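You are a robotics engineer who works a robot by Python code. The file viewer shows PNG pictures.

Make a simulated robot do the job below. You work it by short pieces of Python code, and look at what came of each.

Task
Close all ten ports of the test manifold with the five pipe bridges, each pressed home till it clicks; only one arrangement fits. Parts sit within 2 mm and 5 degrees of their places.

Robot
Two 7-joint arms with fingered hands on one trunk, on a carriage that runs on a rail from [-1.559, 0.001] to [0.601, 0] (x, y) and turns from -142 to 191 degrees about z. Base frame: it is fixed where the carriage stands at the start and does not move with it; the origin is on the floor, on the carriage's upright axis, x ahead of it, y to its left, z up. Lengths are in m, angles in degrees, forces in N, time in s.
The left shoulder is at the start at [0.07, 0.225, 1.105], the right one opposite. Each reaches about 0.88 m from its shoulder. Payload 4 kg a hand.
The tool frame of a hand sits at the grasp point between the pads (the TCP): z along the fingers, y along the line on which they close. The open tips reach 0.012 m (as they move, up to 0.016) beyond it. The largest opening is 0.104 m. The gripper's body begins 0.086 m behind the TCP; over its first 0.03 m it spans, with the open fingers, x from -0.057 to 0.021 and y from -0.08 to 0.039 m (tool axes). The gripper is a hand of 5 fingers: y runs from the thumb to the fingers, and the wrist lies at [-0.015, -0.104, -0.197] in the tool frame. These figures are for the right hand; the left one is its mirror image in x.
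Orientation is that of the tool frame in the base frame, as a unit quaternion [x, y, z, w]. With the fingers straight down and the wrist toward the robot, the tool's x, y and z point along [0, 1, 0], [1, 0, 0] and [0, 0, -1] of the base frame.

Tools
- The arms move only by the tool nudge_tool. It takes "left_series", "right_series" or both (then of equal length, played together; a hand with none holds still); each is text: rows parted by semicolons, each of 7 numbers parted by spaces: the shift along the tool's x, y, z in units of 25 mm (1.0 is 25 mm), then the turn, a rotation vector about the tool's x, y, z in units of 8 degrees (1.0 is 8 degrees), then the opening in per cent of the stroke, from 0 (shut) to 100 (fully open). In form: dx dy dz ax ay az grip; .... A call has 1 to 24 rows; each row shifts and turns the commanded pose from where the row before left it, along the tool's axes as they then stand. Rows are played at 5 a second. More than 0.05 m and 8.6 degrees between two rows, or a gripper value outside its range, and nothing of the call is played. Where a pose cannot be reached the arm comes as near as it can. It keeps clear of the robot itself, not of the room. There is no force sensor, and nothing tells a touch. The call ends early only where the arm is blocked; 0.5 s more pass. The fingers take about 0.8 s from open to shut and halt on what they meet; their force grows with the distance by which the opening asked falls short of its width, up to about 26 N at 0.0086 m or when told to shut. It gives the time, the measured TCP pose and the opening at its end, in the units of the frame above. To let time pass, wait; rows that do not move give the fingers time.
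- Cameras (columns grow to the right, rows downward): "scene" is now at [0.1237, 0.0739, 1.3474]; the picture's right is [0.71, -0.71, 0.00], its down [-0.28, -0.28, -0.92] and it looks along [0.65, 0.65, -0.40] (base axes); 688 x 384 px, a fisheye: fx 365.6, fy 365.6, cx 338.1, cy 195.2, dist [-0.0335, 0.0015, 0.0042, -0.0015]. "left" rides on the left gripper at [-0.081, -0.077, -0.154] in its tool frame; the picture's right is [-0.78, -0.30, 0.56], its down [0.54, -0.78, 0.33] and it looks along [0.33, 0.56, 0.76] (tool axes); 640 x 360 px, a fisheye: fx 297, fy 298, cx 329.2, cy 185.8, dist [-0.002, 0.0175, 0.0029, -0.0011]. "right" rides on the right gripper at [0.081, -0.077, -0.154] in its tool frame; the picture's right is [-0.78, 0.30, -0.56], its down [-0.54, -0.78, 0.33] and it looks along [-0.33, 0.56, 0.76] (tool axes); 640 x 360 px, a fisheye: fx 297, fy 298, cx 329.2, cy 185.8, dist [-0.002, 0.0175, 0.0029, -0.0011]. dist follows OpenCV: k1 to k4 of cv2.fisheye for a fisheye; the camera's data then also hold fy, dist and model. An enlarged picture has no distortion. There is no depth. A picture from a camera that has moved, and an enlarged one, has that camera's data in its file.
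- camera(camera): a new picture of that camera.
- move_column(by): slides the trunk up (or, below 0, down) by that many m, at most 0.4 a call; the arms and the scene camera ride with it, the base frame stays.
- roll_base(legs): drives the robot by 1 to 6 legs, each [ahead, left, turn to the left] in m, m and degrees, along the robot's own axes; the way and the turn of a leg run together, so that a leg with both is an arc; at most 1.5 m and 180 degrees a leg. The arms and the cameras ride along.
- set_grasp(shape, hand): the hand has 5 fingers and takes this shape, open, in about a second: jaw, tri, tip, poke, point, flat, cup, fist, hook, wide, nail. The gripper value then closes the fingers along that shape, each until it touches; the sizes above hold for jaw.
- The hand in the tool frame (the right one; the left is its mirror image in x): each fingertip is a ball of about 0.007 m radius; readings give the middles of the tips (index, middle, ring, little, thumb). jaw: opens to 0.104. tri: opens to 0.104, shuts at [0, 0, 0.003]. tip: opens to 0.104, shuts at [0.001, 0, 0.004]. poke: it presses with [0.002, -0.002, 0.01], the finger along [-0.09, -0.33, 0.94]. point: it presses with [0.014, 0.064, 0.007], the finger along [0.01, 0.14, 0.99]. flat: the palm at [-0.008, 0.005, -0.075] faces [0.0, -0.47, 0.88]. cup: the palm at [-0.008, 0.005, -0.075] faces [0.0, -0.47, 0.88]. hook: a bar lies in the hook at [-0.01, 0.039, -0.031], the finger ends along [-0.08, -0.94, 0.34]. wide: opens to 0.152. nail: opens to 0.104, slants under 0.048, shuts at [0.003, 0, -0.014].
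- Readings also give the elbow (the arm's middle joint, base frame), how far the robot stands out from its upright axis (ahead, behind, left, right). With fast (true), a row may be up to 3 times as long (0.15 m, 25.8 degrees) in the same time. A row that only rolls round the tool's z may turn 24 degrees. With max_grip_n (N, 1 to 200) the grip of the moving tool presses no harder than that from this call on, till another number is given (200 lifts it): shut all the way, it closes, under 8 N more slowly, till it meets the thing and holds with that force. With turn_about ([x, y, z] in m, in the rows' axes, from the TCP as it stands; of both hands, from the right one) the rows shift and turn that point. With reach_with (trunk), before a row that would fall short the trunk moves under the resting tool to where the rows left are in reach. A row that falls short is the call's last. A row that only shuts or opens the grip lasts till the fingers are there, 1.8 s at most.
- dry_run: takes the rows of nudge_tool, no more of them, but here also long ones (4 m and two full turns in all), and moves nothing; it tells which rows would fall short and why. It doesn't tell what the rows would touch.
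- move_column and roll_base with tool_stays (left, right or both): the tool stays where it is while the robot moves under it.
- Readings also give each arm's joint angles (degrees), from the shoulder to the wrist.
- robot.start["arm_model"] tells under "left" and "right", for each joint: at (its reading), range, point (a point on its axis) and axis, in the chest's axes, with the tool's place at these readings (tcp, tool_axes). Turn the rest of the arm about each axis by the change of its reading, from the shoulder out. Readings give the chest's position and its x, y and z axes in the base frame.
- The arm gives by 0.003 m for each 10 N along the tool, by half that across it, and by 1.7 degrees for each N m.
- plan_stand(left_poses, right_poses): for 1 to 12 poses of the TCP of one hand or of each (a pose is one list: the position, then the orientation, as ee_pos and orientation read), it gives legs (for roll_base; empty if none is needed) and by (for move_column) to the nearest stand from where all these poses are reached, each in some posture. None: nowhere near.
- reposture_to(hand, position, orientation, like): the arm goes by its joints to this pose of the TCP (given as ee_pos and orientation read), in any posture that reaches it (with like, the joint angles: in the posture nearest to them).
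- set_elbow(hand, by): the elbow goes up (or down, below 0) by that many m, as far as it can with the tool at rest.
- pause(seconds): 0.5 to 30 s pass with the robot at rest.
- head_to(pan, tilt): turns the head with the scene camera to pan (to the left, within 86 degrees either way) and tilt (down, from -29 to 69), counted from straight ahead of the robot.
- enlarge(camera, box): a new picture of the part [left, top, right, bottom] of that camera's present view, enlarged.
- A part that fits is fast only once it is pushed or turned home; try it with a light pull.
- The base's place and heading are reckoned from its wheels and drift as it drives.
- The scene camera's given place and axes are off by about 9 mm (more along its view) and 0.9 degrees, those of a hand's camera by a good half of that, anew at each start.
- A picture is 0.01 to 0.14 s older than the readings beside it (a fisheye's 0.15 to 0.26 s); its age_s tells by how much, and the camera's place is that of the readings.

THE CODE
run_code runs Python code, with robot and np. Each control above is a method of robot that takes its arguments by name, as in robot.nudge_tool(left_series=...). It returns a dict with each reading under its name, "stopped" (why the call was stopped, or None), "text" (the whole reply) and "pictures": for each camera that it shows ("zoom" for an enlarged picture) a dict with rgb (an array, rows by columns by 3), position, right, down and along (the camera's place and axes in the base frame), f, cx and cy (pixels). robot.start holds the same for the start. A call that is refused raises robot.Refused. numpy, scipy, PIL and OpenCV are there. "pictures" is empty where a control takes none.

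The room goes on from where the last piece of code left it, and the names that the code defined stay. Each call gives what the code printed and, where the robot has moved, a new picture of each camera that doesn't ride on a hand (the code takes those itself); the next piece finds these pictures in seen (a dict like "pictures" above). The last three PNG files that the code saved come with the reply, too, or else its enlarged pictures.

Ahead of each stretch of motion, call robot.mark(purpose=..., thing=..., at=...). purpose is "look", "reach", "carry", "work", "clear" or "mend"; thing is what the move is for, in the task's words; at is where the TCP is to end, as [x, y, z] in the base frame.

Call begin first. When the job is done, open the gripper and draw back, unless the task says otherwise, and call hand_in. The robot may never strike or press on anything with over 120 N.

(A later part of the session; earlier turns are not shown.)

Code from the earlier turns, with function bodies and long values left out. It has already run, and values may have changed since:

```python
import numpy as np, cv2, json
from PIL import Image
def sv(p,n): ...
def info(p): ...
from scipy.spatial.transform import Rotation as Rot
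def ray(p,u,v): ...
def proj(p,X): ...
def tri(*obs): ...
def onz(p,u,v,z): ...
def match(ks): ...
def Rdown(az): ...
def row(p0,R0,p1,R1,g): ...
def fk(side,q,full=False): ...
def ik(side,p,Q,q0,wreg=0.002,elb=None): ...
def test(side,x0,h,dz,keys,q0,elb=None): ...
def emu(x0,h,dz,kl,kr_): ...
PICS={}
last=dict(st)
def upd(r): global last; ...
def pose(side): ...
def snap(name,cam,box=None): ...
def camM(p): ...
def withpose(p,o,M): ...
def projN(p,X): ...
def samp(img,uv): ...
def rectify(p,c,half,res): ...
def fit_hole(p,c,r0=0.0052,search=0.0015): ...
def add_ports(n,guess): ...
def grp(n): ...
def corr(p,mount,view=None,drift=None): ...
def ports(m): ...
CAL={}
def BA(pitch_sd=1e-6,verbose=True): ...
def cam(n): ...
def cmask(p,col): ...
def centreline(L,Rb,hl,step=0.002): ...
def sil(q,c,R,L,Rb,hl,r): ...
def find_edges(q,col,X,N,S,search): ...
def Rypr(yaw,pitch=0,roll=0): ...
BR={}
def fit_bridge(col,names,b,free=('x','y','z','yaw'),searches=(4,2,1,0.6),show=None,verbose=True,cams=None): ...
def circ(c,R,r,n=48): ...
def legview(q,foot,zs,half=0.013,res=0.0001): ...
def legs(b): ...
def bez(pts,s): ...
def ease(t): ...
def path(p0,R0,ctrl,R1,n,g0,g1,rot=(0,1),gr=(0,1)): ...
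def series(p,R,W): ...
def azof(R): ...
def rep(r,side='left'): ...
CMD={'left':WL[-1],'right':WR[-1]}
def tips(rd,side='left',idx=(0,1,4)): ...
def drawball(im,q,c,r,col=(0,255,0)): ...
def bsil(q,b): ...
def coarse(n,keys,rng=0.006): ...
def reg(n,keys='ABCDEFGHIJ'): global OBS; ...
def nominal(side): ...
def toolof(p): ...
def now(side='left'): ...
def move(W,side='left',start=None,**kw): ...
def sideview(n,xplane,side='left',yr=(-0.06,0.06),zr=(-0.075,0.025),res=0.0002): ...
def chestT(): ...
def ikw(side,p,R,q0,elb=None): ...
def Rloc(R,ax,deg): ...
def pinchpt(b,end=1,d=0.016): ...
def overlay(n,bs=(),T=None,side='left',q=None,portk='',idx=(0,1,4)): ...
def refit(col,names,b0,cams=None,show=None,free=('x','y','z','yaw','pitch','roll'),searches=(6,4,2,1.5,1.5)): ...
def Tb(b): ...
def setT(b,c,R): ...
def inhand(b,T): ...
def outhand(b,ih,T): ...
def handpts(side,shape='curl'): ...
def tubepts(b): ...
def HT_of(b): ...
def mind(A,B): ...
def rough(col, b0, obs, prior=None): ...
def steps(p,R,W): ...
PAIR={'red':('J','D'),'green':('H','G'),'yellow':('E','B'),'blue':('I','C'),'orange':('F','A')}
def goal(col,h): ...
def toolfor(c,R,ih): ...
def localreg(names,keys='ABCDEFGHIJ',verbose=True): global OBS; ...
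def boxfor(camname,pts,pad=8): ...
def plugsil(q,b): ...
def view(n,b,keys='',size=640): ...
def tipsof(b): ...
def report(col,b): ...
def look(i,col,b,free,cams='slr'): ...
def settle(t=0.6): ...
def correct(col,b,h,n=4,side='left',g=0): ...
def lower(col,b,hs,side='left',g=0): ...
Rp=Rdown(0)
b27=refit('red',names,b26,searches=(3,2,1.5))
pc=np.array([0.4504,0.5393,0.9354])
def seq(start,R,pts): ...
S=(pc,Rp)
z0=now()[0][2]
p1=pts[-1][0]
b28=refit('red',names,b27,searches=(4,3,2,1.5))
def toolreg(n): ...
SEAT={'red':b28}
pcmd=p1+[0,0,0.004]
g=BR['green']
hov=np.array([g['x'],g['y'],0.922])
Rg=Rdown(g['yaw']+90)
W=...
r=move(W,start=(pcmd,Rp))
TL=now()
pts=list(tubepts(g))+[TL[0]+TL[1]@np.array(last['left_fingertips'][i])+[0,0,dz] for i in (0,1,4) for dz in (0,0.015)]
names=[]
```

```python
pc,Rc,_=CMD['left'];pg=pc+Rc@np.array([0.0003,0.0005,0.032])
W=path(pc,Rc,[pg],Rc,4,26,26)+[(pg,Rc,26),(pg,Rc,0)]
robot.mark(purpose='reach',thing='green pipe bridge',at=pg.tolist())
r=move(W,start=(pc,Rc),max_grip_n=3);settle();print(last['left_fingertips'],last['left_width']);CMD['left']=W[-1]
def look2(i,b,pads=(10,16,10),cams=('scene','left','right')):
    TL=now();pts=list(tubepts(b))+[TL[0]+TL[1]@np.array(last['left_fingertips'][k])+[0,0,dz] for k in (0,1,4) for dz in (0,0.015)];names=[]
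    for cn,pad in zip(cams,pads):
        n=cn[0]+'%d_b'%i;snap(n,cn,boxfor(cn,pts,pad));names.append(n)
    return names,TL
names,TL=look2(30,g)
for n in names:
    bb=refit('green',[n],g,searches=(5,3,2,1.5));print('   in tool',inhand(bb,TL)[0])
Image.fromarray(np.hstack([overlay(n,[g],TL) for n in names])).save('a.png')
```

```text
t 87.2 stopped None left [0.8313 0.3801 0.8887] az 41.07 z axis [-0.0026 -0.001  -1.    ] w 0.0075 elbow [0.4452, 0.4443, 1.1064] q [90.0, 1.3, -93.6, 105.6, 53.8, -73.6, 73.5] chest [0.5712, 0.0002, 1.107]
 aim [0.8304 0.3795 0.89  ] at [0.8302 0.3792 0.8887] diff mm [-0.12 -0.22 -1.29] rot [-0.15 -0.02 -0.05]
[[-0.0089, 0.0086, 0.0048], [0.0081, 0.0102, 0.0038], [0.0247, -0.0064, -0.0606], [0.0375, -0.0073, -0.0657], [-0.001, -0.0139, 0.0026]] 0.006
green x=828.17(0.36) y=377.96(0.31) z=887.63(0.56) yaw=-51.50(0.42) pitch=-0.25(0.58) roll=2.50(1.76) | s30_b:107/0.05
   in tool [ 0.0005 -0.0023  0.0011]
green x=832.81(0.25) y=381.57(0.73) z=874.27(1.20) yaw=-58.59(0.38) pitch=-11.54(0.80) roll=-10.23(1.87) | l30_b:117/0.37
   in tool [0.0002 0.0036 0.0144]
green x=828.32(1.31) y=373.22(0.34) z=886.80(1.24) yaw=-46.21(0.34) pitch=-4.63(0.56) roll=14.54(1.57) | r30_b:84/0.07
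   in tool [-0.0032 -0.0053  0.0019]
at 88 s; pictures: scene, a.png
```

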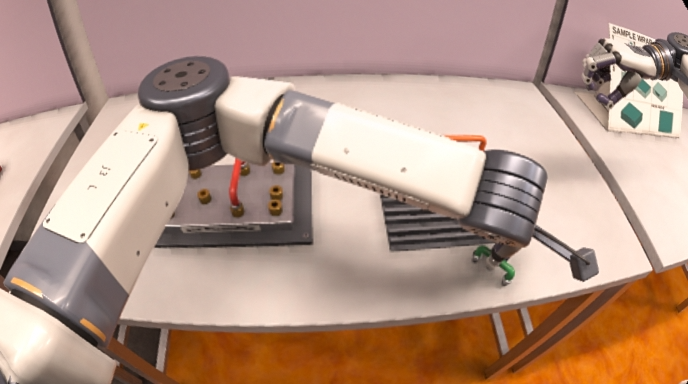

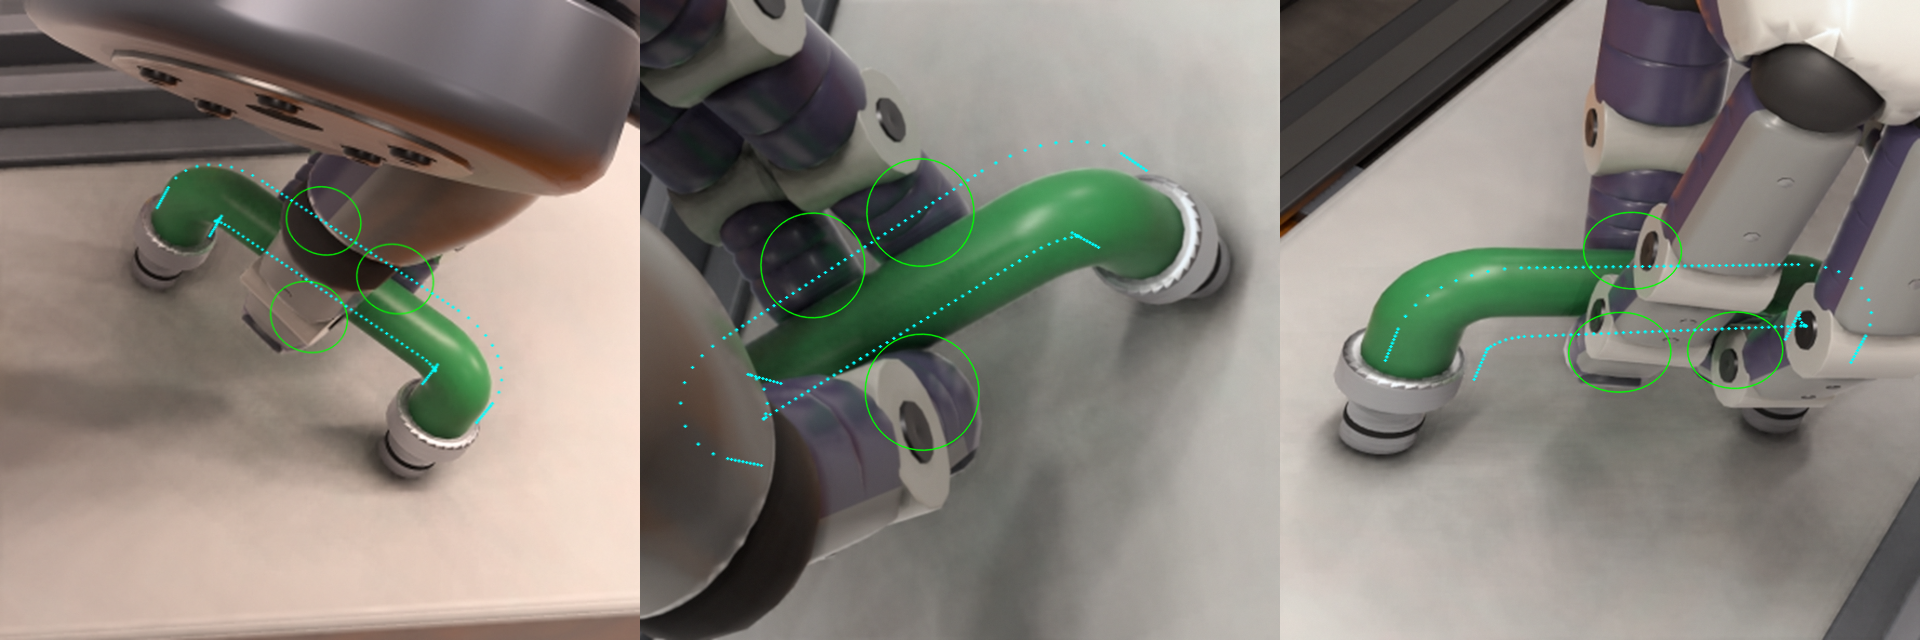

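```python
bg=refit('green',['s30_b'],g,searches=(5,3,2,1.5));ih=inhand(bg,TL)
pt,Rt=toolfor(*goal('green',0.009),ih);p0,R0_=now()
W=path(p0,R0_,[p0+[0,0.005,0.16],(0.62,0.47,1.02),pt+[0,0,0.14],pt],Rt,23,0,0,rot=(0.15,0.85));W+=[W[-1]]
ob2=np.vstack([tubepts(BR[c]) for c in ('orange','blue','yellow')]+[tubepts(SEAT['red'])])
print(steps(p0,R0_,W),robot.dry_run(left_series=series(p0,R0_,W))['text'].split('\n')[0],min(mind(tubepts(outhand(bg,ih,w)),ob2) for w in W))
robot.mark(purpose='carry',thing='green pipe bridge',at=toolfor(*goal('green',-0.012),ih)[0].tolist())
r=move(W);settle();print(last['left_fingertips'],last['left_width'])
sv(snap('l31_full','left'),'b.png')
```

```text
green x=828.17(0.36) y=377.96(0.31) z=887.63(0.56) yaw=-51.50(0.42) pitch=-0.25(0.58) roll=2.50(1.76) | s30_b:107/0.05
[np.float64(0.03669959419955313), np.float64(3.1651995455854967)] every row is in reach 0.06606024618646643
t 93.0 stopped None left [0.3326 0.5546 0.9434] az 2.69 z axis [-0.0398  0.0076 -0.9992] w 0.0052 elbow [0.078, 0.2917, 1.0897] q [77.0, 73.2, -67.5, 96.7, 114.8, -78.8, -53.4] chest [0.5704, -0.001, 1.1058]
 aim [0.3319 0.5542 0.944 ] at [0.3317 0.5558 0.943 ] diff mm [-0.14  1.57 -0.98] rot [ 0.22 -0.13 -0.15]
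[[-0.0089, 0.0086, 0.0048], [0.0081, 0.0102, 0.0038], [0.0252, -0.0058, -0.061], [0.0363, -0.0067, -0.0668], [-0.001, -0.0139, 0.0026]] 0.0052
at 94 s; pictures: scene, b.png
```

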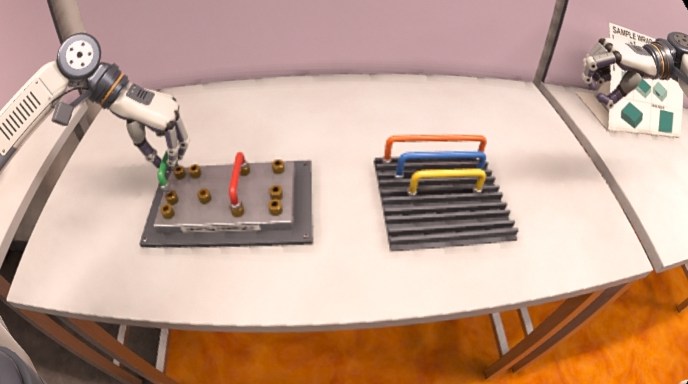

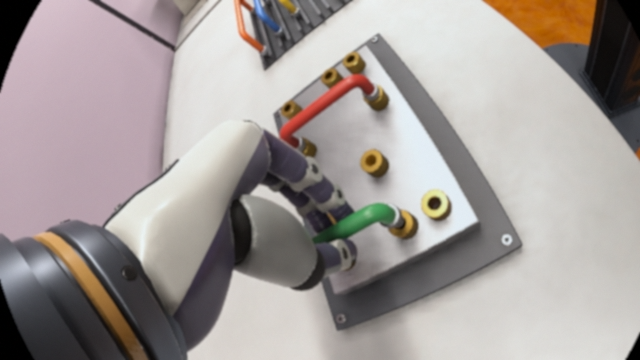

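```python
b=outhand(bg,ih,now())
names=look(32,'green',b,{'all':'ABCEFGHI','s':'ABCEFGI','l':'ABCEF','r':'ABCEFI'})
b32=refit('green',names,b,searches=(6,4,3,2,1.5));report('green',b32)
TL=toolreg('l32_b');print(TL[0],inhand(b32,TL))
Image.fromarray(np.hstack([view(n,b32,'GH') for n in names])).save('a.png')
```

```text
s32 EFGIABC rms 0.007 max 0.019 [-0.3 -0.2  0.1] [ 0.01 -0.01 -0.02]
l32 ABCEF rms 0.014 max 0.028 [-0.6 -2.7  0.2] [-0.07 -0.01  0.13]
r32 ABCF rms 0.038 max 0.070 [-1.4  3.1 -0.5] [-0.18 -0.06  0.03]
green x=327.89(0.03) y=552.33(0.06) z=942.39(0.05) yaw=-89.48(0.11) pitch=0.48(0.17) roll=2.50(0.44) | s32_b:97/0.10 l32_b:71/0.08 r32_b:81/0.06
  plug H off mm [-0.19 -1.94  8.66]
  plug G off mm [ 0.27 -1.93  8.16]
  yaw 0.44 pitch 0.48 roll 2.50
[0.3312 0.5531 0.9436] (array([-0.0006, -0.0032,  0.0013]), array([[-0.9993, -0.0374,  0.0006],
       [-0.0373,  0.9956, -0.0863],
       [ 0.0027, -0.0862, -0.9963]]))
at 94 s; pictures: a.png
```

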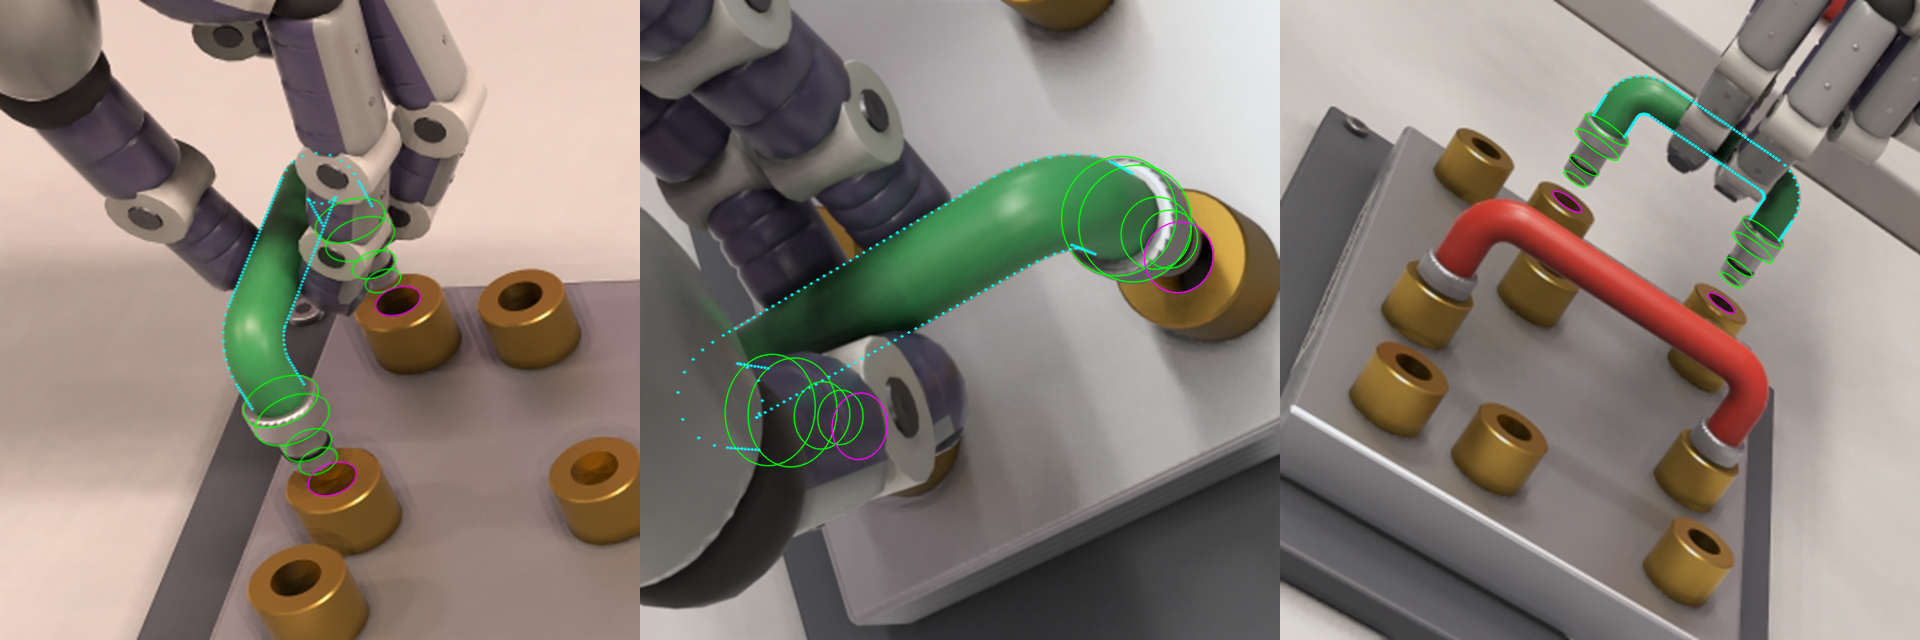

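```python
def crop(n,b,keys,X,half=0.016,size=420):
    q=cam(n);u=projN(q,X)[0];d=(X-q['position'])@q['along'];h=half*q['f']/d;s=size/(2*h)
    M=np.array([[s,0,-s*(u[0]-h)],[0,s,-s*(u[1]-h)]]);im=cv2.warpAffine(q['rgb'],M,(size,size),flags=cv2.INTER_CUBIC)
    tf=lambda U:np.round((U*s+M[:,2])*16).astype(np.int32)
    for U in plugsil(q,b):
        for p_ in tf(U)[::2]: cv2.circle(im,tuple(p_),14,(0,255,0),-1,cv2.LINE_AA,4)
    for k in keys: cv2.polylines(im,[tf(projN(q,circ(CAL['P'][k],np.eye(3),0.0053)))],False,(255,0,255),1,cv2.LINE_AA,4)
    return im
def crops(names,b,col,fn='a.png'):
    Image.fromarray(np.vstack([np.hstack([crop(n,b,PAIR[col],t+[0,0,0.008]) for n in names]) for t in tipsof(b)])).save(fn)
crops(names,b32,'green')
```

```text
at 94 s; pictures: a.png
```

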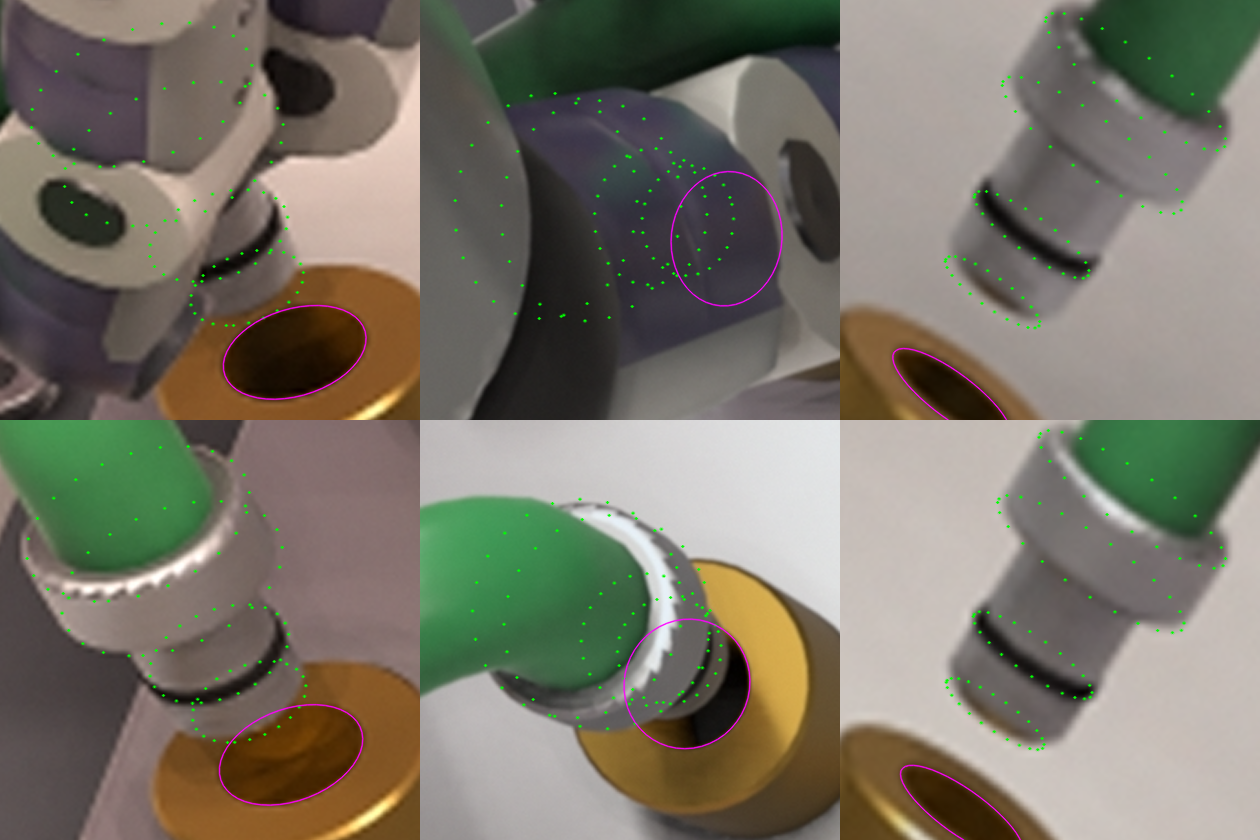

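```python
b32['roll']=1.9
W,ih=lower('green',b32,[0.006,0.004,0.002,0.0005,-0.0015,-0.004,-0.008,-0.012])
robot.mark(purpose='carry',thing='green pipe bridge',at=W[-1][0].tolist())
r=move(W);settle()
FG={'all':'ABCEFGHI','s':'ABCEFI','l':'ABCEF','r':'ABCEFI'}
b=outhand(b32,ih,now());names=look(33,'green',b,FG)
b33=refit('green',names,b,searches=(6,4,3,2,1.5));report('green',b33)
TL=toolreg('l33_b');print(TL[0],inhand(b33,TL),last['left_fingertips'])
Image.fromarray(np.hstack([view(n,b33,'GH') for n in names])).save('a.png')
```

```text
t 95.5 stopped None left [0.3342 0.5578 0.9229] az 2.20 z axis [-0.0763  0.0014 -0.9971] w 0.0062 elbow [0.0767, 0.2953, 1.086] q [78.6, 72.3, -72.0, 96.4, 113.3, -77.5, -53.9] chest [0.5708, 0.0003, 1.105]
 aim [0.3336 0.558  0.9229] at [0.3326 0.5571 0.9233] diff mm [-1.02 -0.94  0.43] rot [ 0.2   0.13 -0.  ]
s33 EFIABC rms 0.009 max 0.022 [-0.3 -0.3  0.3] [ 0.01 -0.02 -0.03]
l33 ABCEF rms 0.015 max 0.030 [-0.1 -1.3  0.3] [-0.13 -0.01  0.03]
r33 ABCF rms 0.035 max 0.062 [-1.1  3.  -0.3] [-0.18 -0.07  0.03]
green x=329.36(0.04) y=554.99(0.06) z=922.85(0.05) yaw=-90.01(0.13) pitch=-0.70(0.20) roll=-0.21(0.41) | s33_b:99/0.11 l33_b:72/0.08 r33_b:81/0.06
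  plug H off mm [ -0.22  -0.07 -11.53]
  plug G off mm [ -0.32  -0.06 -10.8 ]
  yaw -0.10 pitch -0.70 roll -0.21
[0.3326 0.5554 0.9236] (array([-0.0003, -0.0031,  0.0009]), array([[-0.9992, -0.0376,  0.0148],
       [-0.0386,  0.9965, -0.0736],
       [-0.012 , -0.0741, -0.9972]])) [[-0.0087, 0.0084, 0.0049], [0.0081, 0.0102, 0.0038], [0.0252, -0.0058, -0.061], [0.0363, -0.0067, -0.0668], [-0.001, -0.0139, 0.0026]]
at 96 s; pictures: scene, a.png
```

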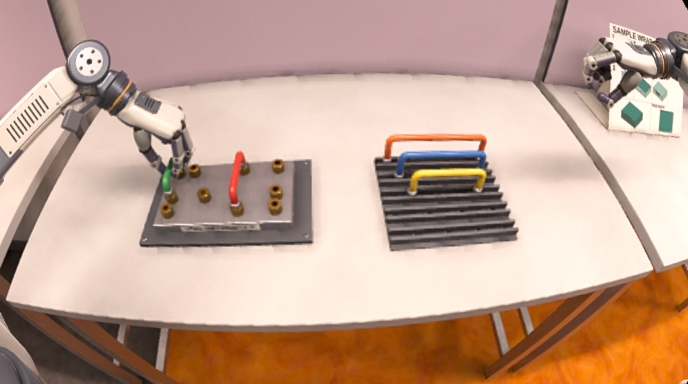

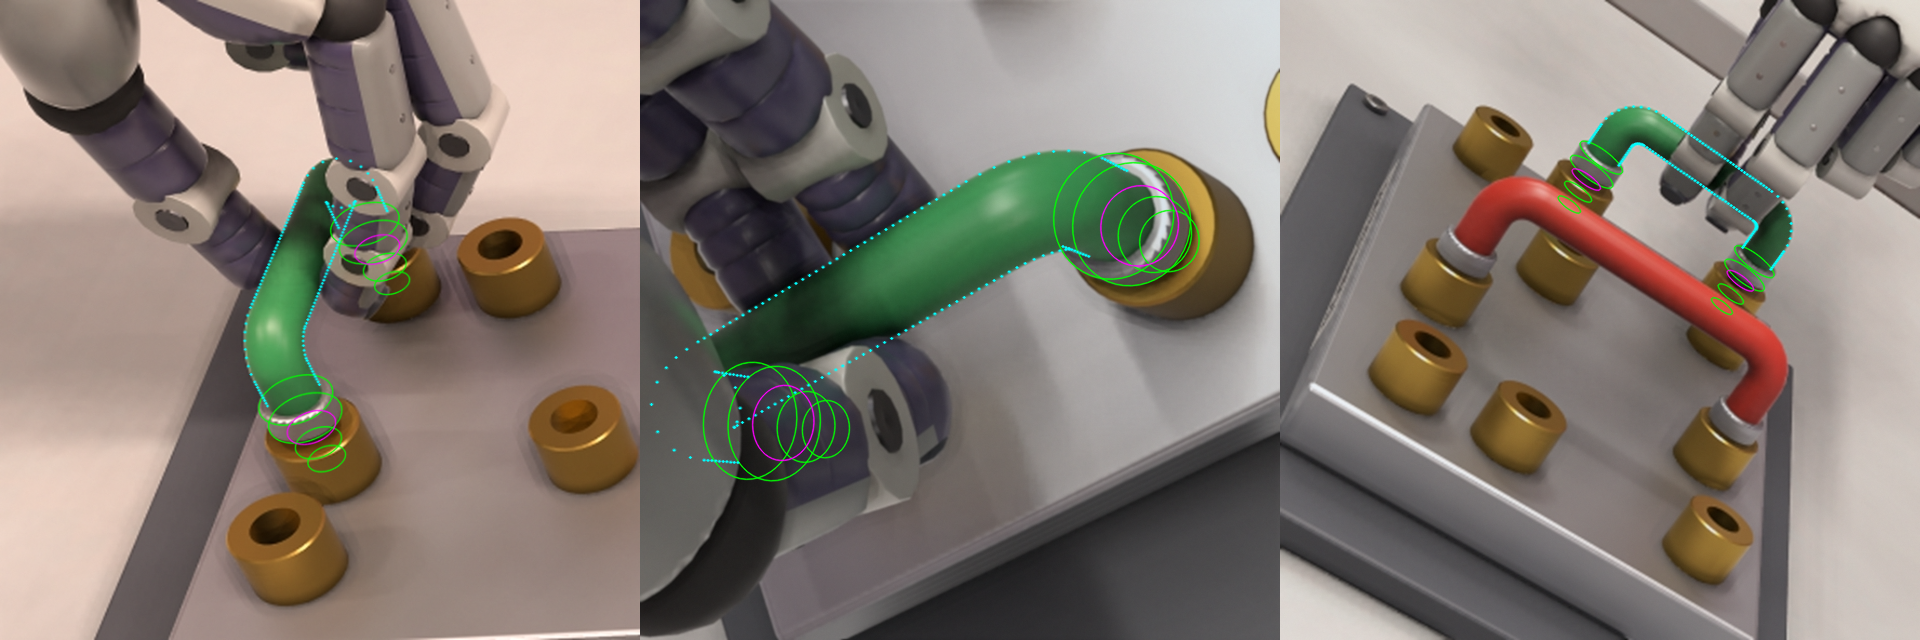

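```python
def press(col,TL,az,op=22,depth=0.0058,dx=0.0):
    c,R=goal(col,-0.0138);Rp=Rdown(az);c=c+Rp[:,1]*0.001+R[:,0]*dx
    p0,R0_=TL;top=c+[0,0,0.0245]
    W=[(p0,R0_,op)]*2+path(p0,R0_,[p0+[0,0,0.015],top],Rp,3,op,op)+[(top,Rp,0)]
    W+=[(c+[0,0,z],Rp,0) for z in (0.019,0.0155,0.0125,0.0158-depth,0.0158-depth)]
    robot.mark(purpose='work',thing=col+' pipe bridge (press home)',at=W[-1][0].tolist())
    r=move(W,start=TL,max_grip_n=14);settle(0.5);CMD['left']=W[-1];print(last['left_fingertips']);return c,Rp
cg,Rp=press('green',TL,0)
b=setT(b33,*goal('green',-0.0135));names=look(34,'green',b,FG)
b34=refit('green',names,b,searches=(3,2,1.5));report('green',b34)
TL=toolreg('l34_b');print(TL[0],'deflection mm',(TL[0]-CMD['left'][0])*1000,inhand(b34,TL)[0])
Image.fromarray(np.hstack([overlay(n,[],TL) for n in names])).save('a.png')
```

```text
t 100.7 stopped None left [0.3342 0.5571 0.936 ] az 0.32 z axis [ 0.0056  0.0085 -0.9999] w 0.0 elbow [0.0749, 0.2913, 1.087] q [77.3, 73.3, -69.8, 94.8, 118.4, -77.6, -58.6] chest [0.5711, -0.0021, 1.1054]
 aim [0.3305 0.5546 0.9302] at [0.3337 0.5547 0.9379] diff mm [3.17 0.11 7.68] rot [ 0.46 -0.32  0.27]
[[-0.0089, 0.0061, 0.0038], [0.0087, 0.0011, 0.0021], [0.0252, -0.0058, -0.061], [0.0355, -0.0069, -0.0667], [-0.0012, -0.0036, 0.0028]]
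s34 EFIABC rms 0.008 max 0.014 [-0.2 -0.3  0.3] [ 0.01 -0.01 -0.03]
l34 ABCEF rms 0.014 max 0.019 [-0.7 -0.4 -0.9] [-0.05  0.06 -0.05]
r34 ABCF rms 0.038 max 0.061 [-1.   2.4  0.1] [-0.25 -0.08  0.16]
green x=329.37(0.03) y=554.66(0.04) z=920.27(0.03) yaw=-89.44(0.07) pitch=-0.04(0.10) roll=0.30(0.26) | s34_b:79/0.11 l34_b:77/0.07 r34_b:131/0.06
  plug H off mm [ -0.18   0.04 -13.76]
  plug G off mm [  0.32   0.04 -13.72]
  yaw 0.47 pitch -0.04 roll 0.30
[0.3329 0.5544 0.9368] deflection mm [ 2.3689 -0.176   6.6186] [ 0.0001 -0.0036  0.0165]
at 101 s; pictures: scene, a.png
```

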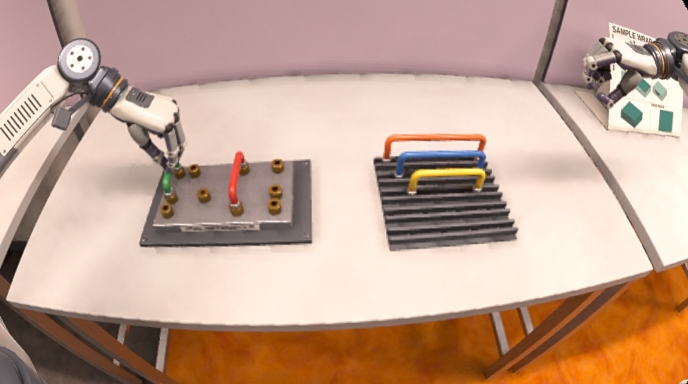

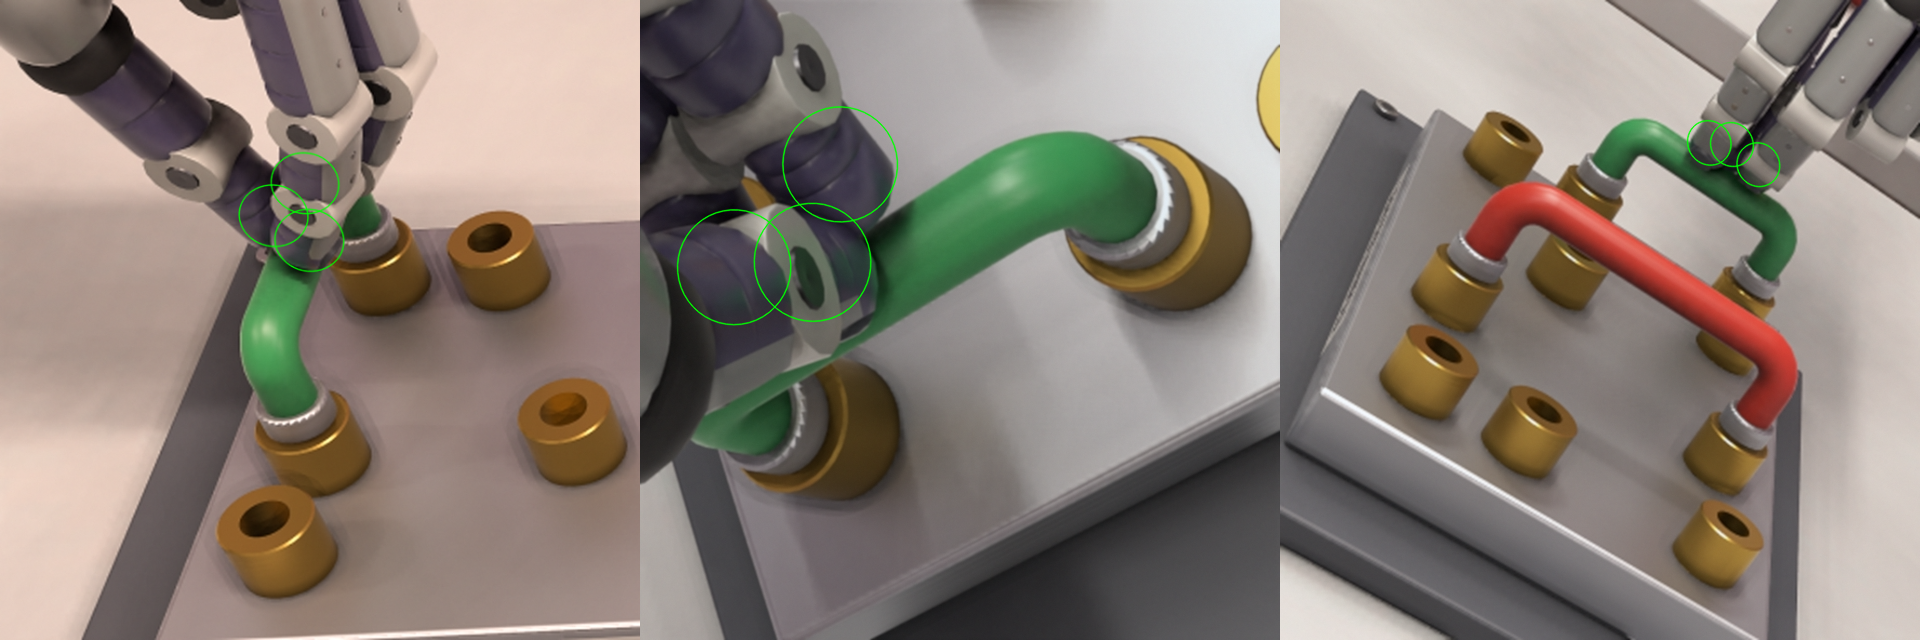

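```python
def pull(col,c,Rp,op=22,zg=0.0,lift=0.003):
    pc,Rc,_=CMD['left'];c=c+Rp[:,1]*0.001
    W=[(c+[0,0,0.018],Rp,0),(c+[0,0,0.020],Rp,op),(c+[0,0,0.017],Rp,op),(c+[0,0,0.008],Rp,op),(c+[0,0,zg],Rp,op),(c+[0,0,zg],Rp,0),(c+[0,0,zg+lift/2],Rp,0),(c+[0,0,zg+lift],Rp,0)]
    robot.mark(purpose='work',thing=col+' pipe bridge (light pull)',at=W[-1][0].tolist())
    r=move(W,start=(pc,Rc),max_grip_n=3);settle(0.5);CMD['left']=W[-1];print(last['left_fingertips'],last['left_width'])
pull('green',cg,Rp,zg=-0.001)
names=look(35,'green',b34,FG)
b35=refit('green',names,b34,searches=(4,3,2,1.5));report('green',b35)
TL=toolreg('l35_b');print(TL[0],'deflection mm',(TL[0]-CMD['left'][0])*1000,inhand(b35,TL)[0])
Image.fromarray(np.hstack([overlay(n,[],TL) for n in names])).save('a.png')
```

```text
t 104.3 stopped None left [0.333  0.5555 0.9195] az 0.32 z axis [ 0.0028 -0.0028 -1.    ] w 0.0064 elbow [0.0748, 0.2881, 1.0832] q [75.5, 73.3, -69.9, 94.9, 117.9, -76.6, -59.2] chest [0.571, 0.0002, 1.1049]
 aim [0.3315 0.5546 0.9222] at [0.3328 0.5553 0.9196] diff mm [ 1.3   0.7  -2.57] rot [-0.16 -0.06  0.25]
[[-0.009, 0.0098, 0.0043], [0.0092, 0.0101, 0.005], [0.0248, -0.0056, -0.0606], [0.0366, -0.0068, -0.0664], [0.0, -0.0131, 0.0026]] 0.0063
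s35 EFIABC rms 0.010 max 0.019 [-0.4 -0.3  0.1] [ 0.01 -0.01 -0.03]
l35 ABCEF rms 0.015 max 0.026 [-1.2 -1.2  0.8] [-0.07  0.06  0.02]
r35 ABCF rms 0.032 max 0.058 [-0.5  2.7 -0.7] [-0.13  0.04  0.13]
green x=329.52(0.03) y=554.66(0.05) z=920.19(0.05) yaw=-89.82(0.12) pitch=-0.28(0.18) roll=0.89(0.34) | s35_b:98/0.11 l35_b:89/0.08 r35_b:80/0.08
  plug H off mm [  0.56  -0.12 -13.96]
  plug G off mm [  0.66  -0.12 -13.67]
  yaw 0.10 pitch -0.28 roll 0.89
[0.3316 0.554  0.9206] deflection mm [ 0.071  -0.5891 -1.658 ] [ 0.0007 -0.002   0.0004]
at 105 s; pictures: scene, a.png
```

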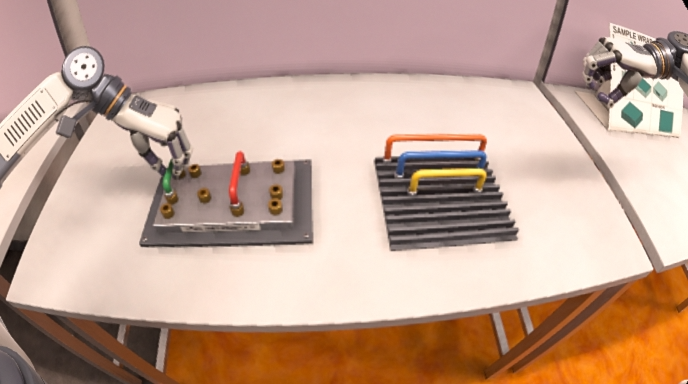

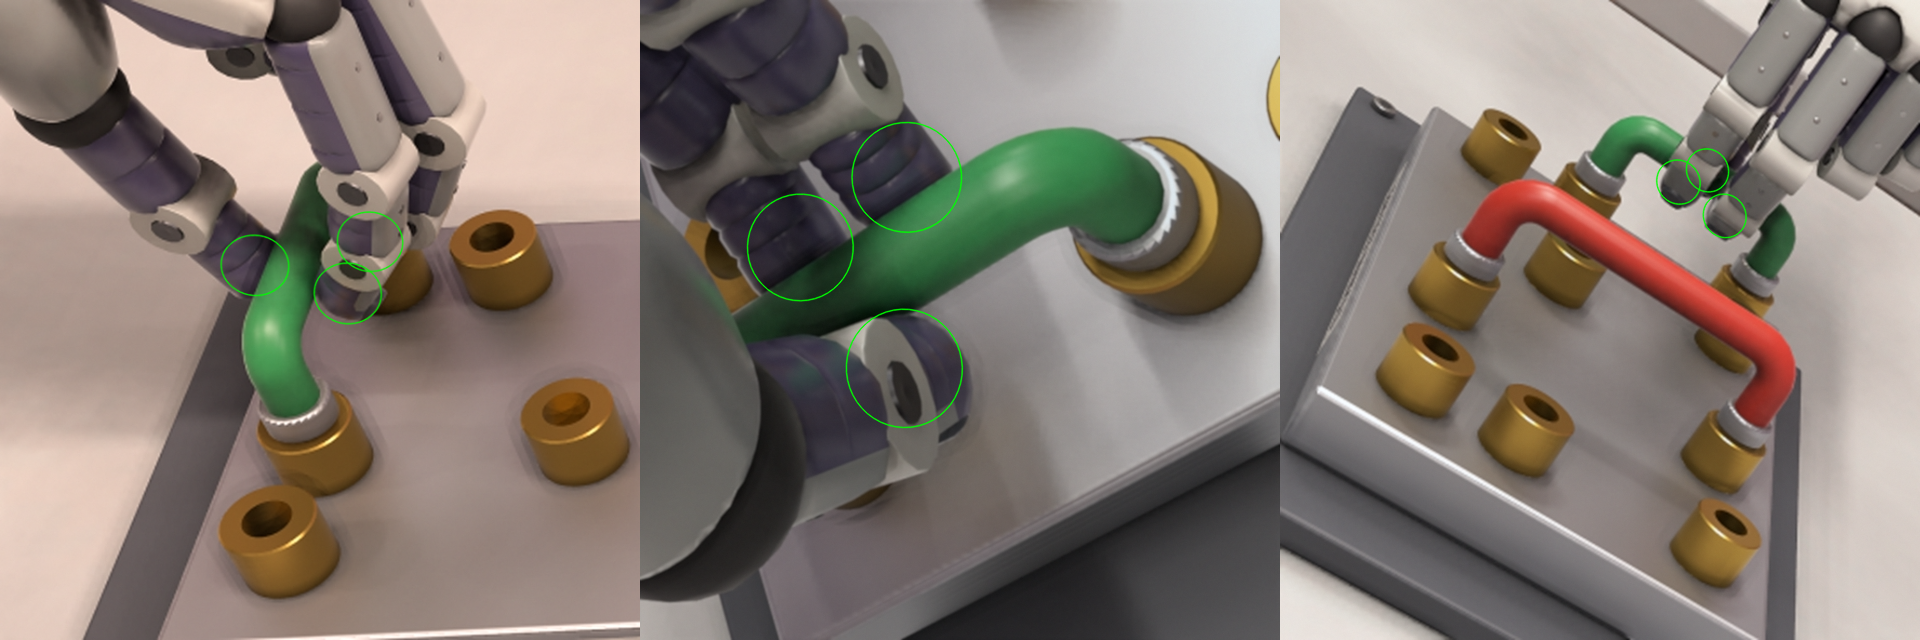

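```python
SEAT['green']=b35
pc,Rc,_=CMD['left'];g=BR['yellow'];hov=np.array([g['x'],g['y']+0.002,g['z']+0.030]);Rg=Rdown(g['yaw']+90)
W=[(pc-[0,0,0.001],Rc,21)]*2+path(pc,Rc,[pc+[0,0,0.12],(0.58,0.54,1.02),hov+[0,0,0.09],hov],Rg,19,21,21,rot=(0.12,0.95))
print(steps(pc,Rc,W),robot.dry_run(left_series=series(pc,Rc,W))['text'].split('\n')[0],[np.round(w[0],3).tolist() for w in W[:7]],[np.round(w[0],3).tolist() for w in W[-5:]])
robot.mark(purpose='reach',thing='yellow pipe bridge',at=[g['x'],g['y'],g['z']+0.001])
r=move(W,start=(pc,Rc));settle();print(last['left_fingertips']);CMD['left']=W[-1]
def look3(i,col,b,half=0.045):
    TL=now();c,R=Tb(b);pts=[p for p in tubepts(b)]+[TL[0]+TL[1]@np.array(last['left_fingertips'][k])+[0,0,dz] for k in (0,1,4) for dz in (0,0.015)];names=[]
    for cn,pad in (('scene',8),('left',14),('right',10)):
        n=cn[0]+'%d_b'%i;snap(n,cn,boxfor(cn,pts,pad));names.append(n)
    return names,TL
names,TL=look3(36,'yellow',g)
for n in names:
    bb=refit('yellow',[n],g,free=('x','y','yaw'),searches=(5,3,2,1.5));print('   in tool',inhand(bb,TL)[0])
Image.fromarray(np.hstack([overlay(n,[g],TL) for n in names])).save('a.png')
```

```text
[np.float64(0.037039282600727814), np.float64(7.552145221369489)] every row is in reach [[0.331, 0.555, 0.921], [0.331, 0.555, 0.921], [0.333, 0.555, 0.935], [0.338, 0.554, 0.951], [0.351, 0.553, 0.969], [0.373, 0.552, 0.984], [0.4, 0.551, 0.996]] [[0.74, 0.534, 0.996], [0.763, 0.533, 0.984], [0.78, 0.533, 0.97], [0.788, 0.532, 0.955], [0.79, 0.532, 0.942]]
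t 109.5 stopped None left [0.7911 0.5348 0.9434] az 90.23 z axis [ 0.002 -0.004 -1.   ] w 0.0233 elbow [0.4576, 0.4394, 1.1391] q [96.1, -0.6, -90.5, 82.9, 59.4, -93.4, 94.3] chest [0.5696, 0.0005, 1.1023]
 aim [0.7899 0.5322 0.9421] at [0.7911 0.5342 0.9433] diff mm [1.18 2.07 1.22] rot [-0.26 -0.08  0.09]
[[-0.0093, 0.018, 0.0042], [0.0094, 0.0179, 0.0038], [0.0249, -0.0075, -0.0562], [0.0375, -0.0071, -0.061], [0.0007, -0.0193, 0.0034]]
yellow x=789.54(0.05) y=530.16(0.05) yaw=0.09(0.06) | s36_b:141/0.16
   in tool [ 0.0013 -0.0041  0.0311]
yellow x=789.48(0.46) y=528.15(0.08) yaw=0.02(0.15) | l36_b:57/0.16
   in tool [ 0.0014 -0.0062  0.0311]
yellow x=790.31(0.25) y=529.01(0.04) yaw=-0.04(0.05) | r36_b:102/0.13
   in tool [ 0.0005 -0.0053  0.0311]
at 110 s; pictures: scene, a.png
```

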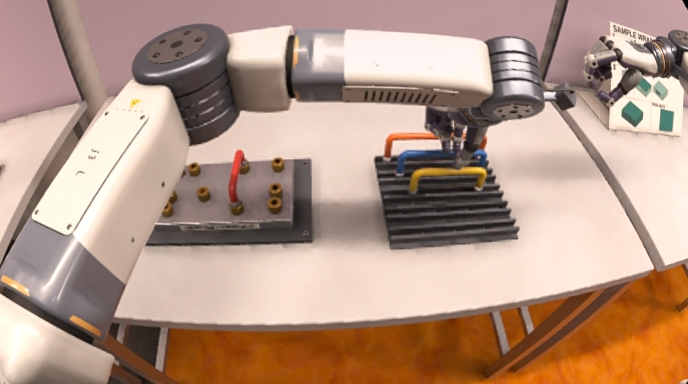

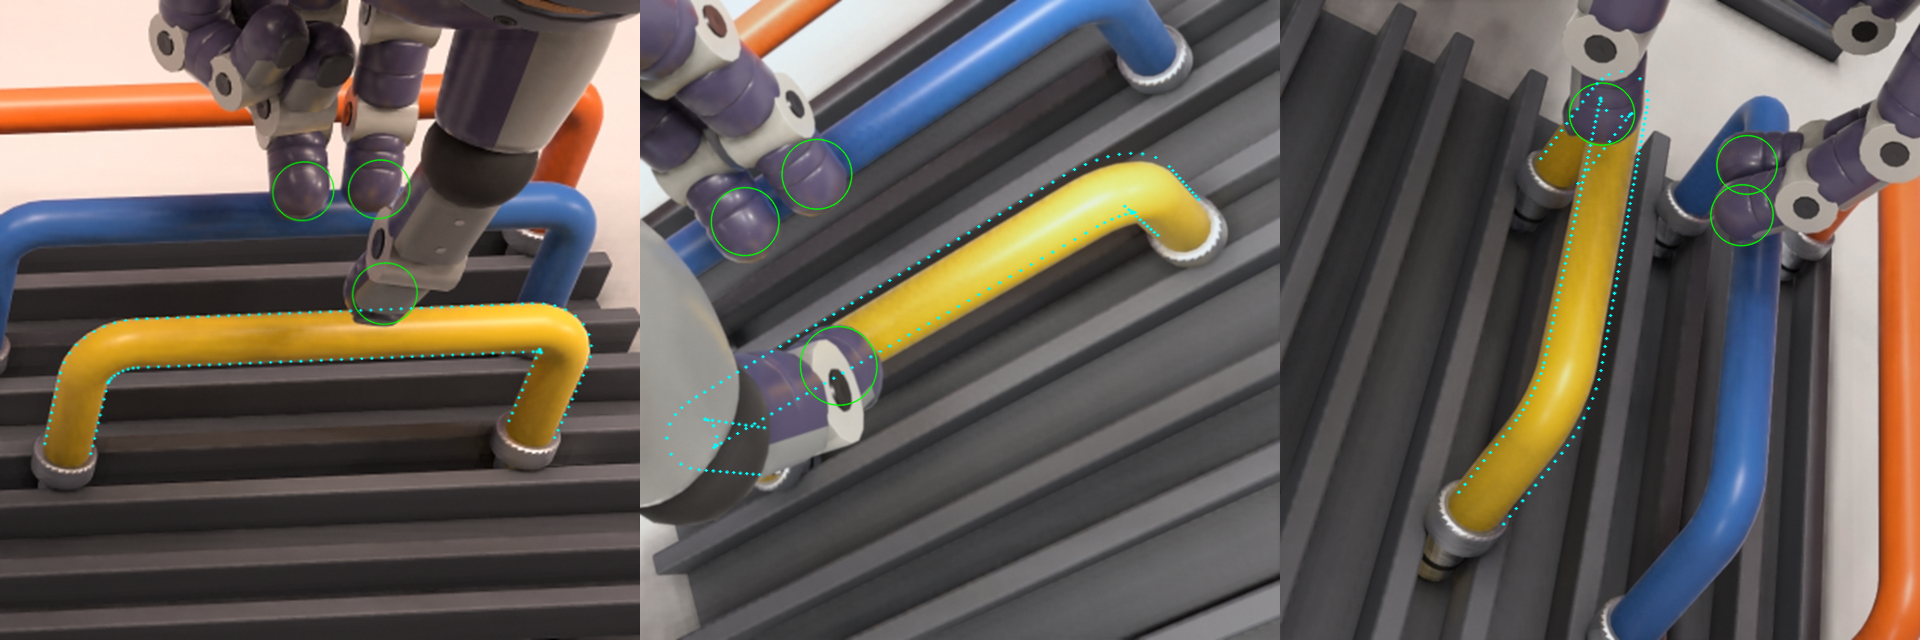

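```python
pc,Rc,_=CMD['left'];pg=pc+Rc@np.array([0.0013,-0.0029,0.0302])
W=path(pc,Rc,[pg+[0,0,0.015],pg],Rc,4,21,21)+[(pg,Rc,21),(pg,Rc,0)]
robot.mark(purpose='reach',thing='yellow pipe bridge',at=pg.tolist())
r=move(W,start=(pc,Rc),max_grip_n=3);settle();print(last['left_fingertips'],last['left_width']);CMD['left']=W[-1]
names,TL=look3(37,'yellow',g)
for n in names:
    bb=refit('yellow',[n],g,free=('x','y','yaw','roll'),searches=(5,3,2,1.5));print('   in tool',inhand(bb,TL)[0])
Image.fromarray(np.hstack([overlay(n,[g],TL) for n in names])).save('a.png')
```

```text
t 112.4 stopped None left [0.7901 0.5306 0.9103] az 90.23 z axis [ 0.    -0.006 -1.   ] w 0.0043 elbow [0.4532, 0.4412, 1.1178] q [93.1, -0.3, -92.3, 84.2, 56.8, -92.1, 96.3] chest [0.5699, 0.0008, 1.1023]
 aim [0.7886 0.5293 0.9119] at [0.7895 0.5322 0.9121] diff mm [0.9  2.9  0.17] rot [-0.25 -0.13  0.16]
[[-0.009, 0.008, 0.0052], [0.0081, 0.0087, 0.004], [0.0256, -0.0063, -0.0605], [0.0358, -0.008, -0.0658], [-0.0004, -0.0129, 0.0038]] 0.0033
yellow x=789.90(0.14) y=531.28(0.06) yaw=-1.21(0.09) roll=2.00(0.73) | s37_b:112/0.21
   in tool [-0.0005 -0.0008  0.0003]
yellow x=789.44(0.53) y=529.86(0.07) yaw=-0.56(0.12) roll=-0.37(4.71) | l37_b:64/0.08
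   in tool [-0.     -0.0022  0.0003]
yellow x=791.05(0.55) y=529.84(0.06) yaw=-1.30(0.11) roll=-0.56(0.37) | r37_b:112/0.18
   in tool [-0.0016 -0.0022  0.0003]
at 113 s; pictures: scene, a.png
```

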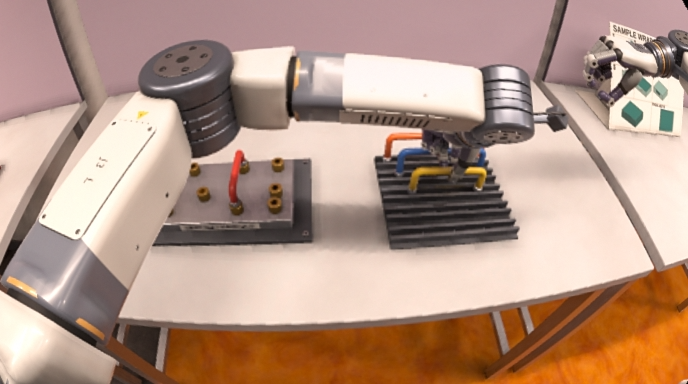

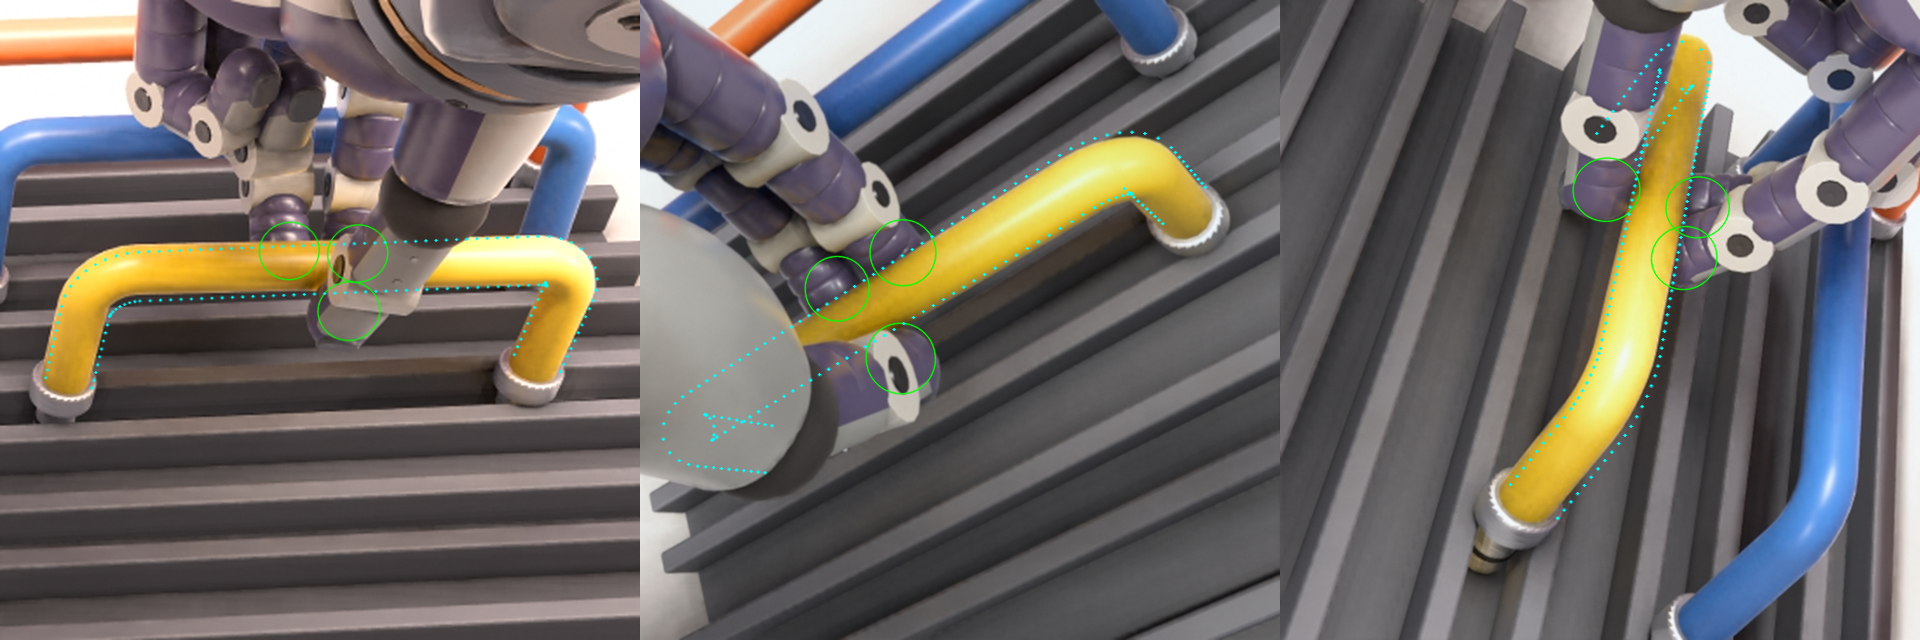

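```python
bg=refit('yellow',['s37_b','l37_b'],g,searches=(3,2,1.5));print(inhand(bg,TL))
bg=dict(g,yaw=-1.2,y=0.5303,z=0.9128);ih=inhand(bg,TL)
def carry(col,bg,ih,others,h=0.010,n=21,top=1.02):
    pt,Rt=toolfor(*goal(col,h),ih);p0,R0_=now()
    W=[(p0+[0,0,z],R0_,0) for z in (0.004,0.013)];s=W[-1][0]
    up=lambda p,z:np.array([p[0],p[1],z])
    W+=path(s,R0_,[up(s,top+0.02),up((s+pt)/2,top),up(pt,top+0.03),up(pt,top+0.02),pt],Rt,n,0,0,rot=(0.1,0.8))
    ob=np.vstack([tubepts(o) for o in others])
    print(steps(p0,R0_,W),robot.dry_run(left_series=series(p0,R0_,W))['text'].split('\n')[0],np.round([mind(tubepts(outhand(bg,ih,w)),ob) for w in W],3))
    return W
W=carry('yellow',bg,ih,[BR['blue'],BR['orange'],SEAT['red'],SEAT['green']],n=17)
```

```text
yellow x=788.80(0.11) y=528.67(0.11) z=914.69(0.14) yaw=0.22(0.11) pitch=1.66(0.13) roll=-0.71(0.56) | s37_b:112/0.13 l37_b:62/0.10
(array([ 0.0006, -0.0034, -0.0023]), array([[-0.9995, -0.0003, -0.0313],
       [-0.0005,  1.    ,  0.0086],
       [ 0.0313,  0.0086, -0.9995]]))
[np.float64(0.03383942214407623), np.float64(0.1429518401460581)] every row is in reach [0.039 0.039 0.039 0.039 0.039 0.044 0.05  0.056 0.062 0.072 0.091 0.077 0.057 0.049 0.054 0.06  0.06  0.051 0.04 ]
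at 113 s; pictures: scene
```

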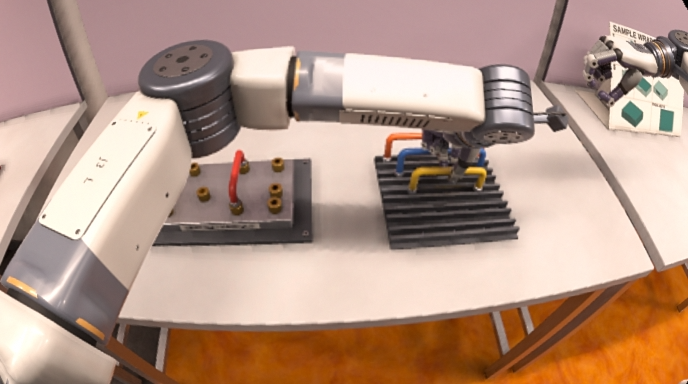

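```python
robot.mark(purpose='carry',thing='yellow pipe bridge',at=toolfor(*goal('yellow',-0.009),ih)[0].tolist())
r=move(W);settle(0.8);print(last['left_fingertips'],last['left_width'])
sv(snap('l38_full','left'),'b.png')
```

```text
t 117.2 stopped None left [0.4494 0.5267 0.9638] az 91.60 z axis [-0.0019 -0.006  -1.    ] w 0.004 elbow [0.1261, 0.359, 1.1186] q [93.6, 59.5, -82.6, 128.9, 61.6, -91.7, 80.5] chest [0.5702, -0.0006, 1.1056]
 aim [0.449  0.5265 0.9636] at [0.4496 0.5278 0.9631] diff mm [ 0.57  1.29 -0.49] rot [-0.2   0.13 -0.02]
[[-0.0094, 0.008, 0.0049], [0.0081, 0.0087, 0.004], [0.0238, -0.006, -0.0606], [0.0358, -0.008, -0.0658], [-0.0006, -0.0132, 0.0028]] 0.004
at 118 s; pictures: scene, b.png
```

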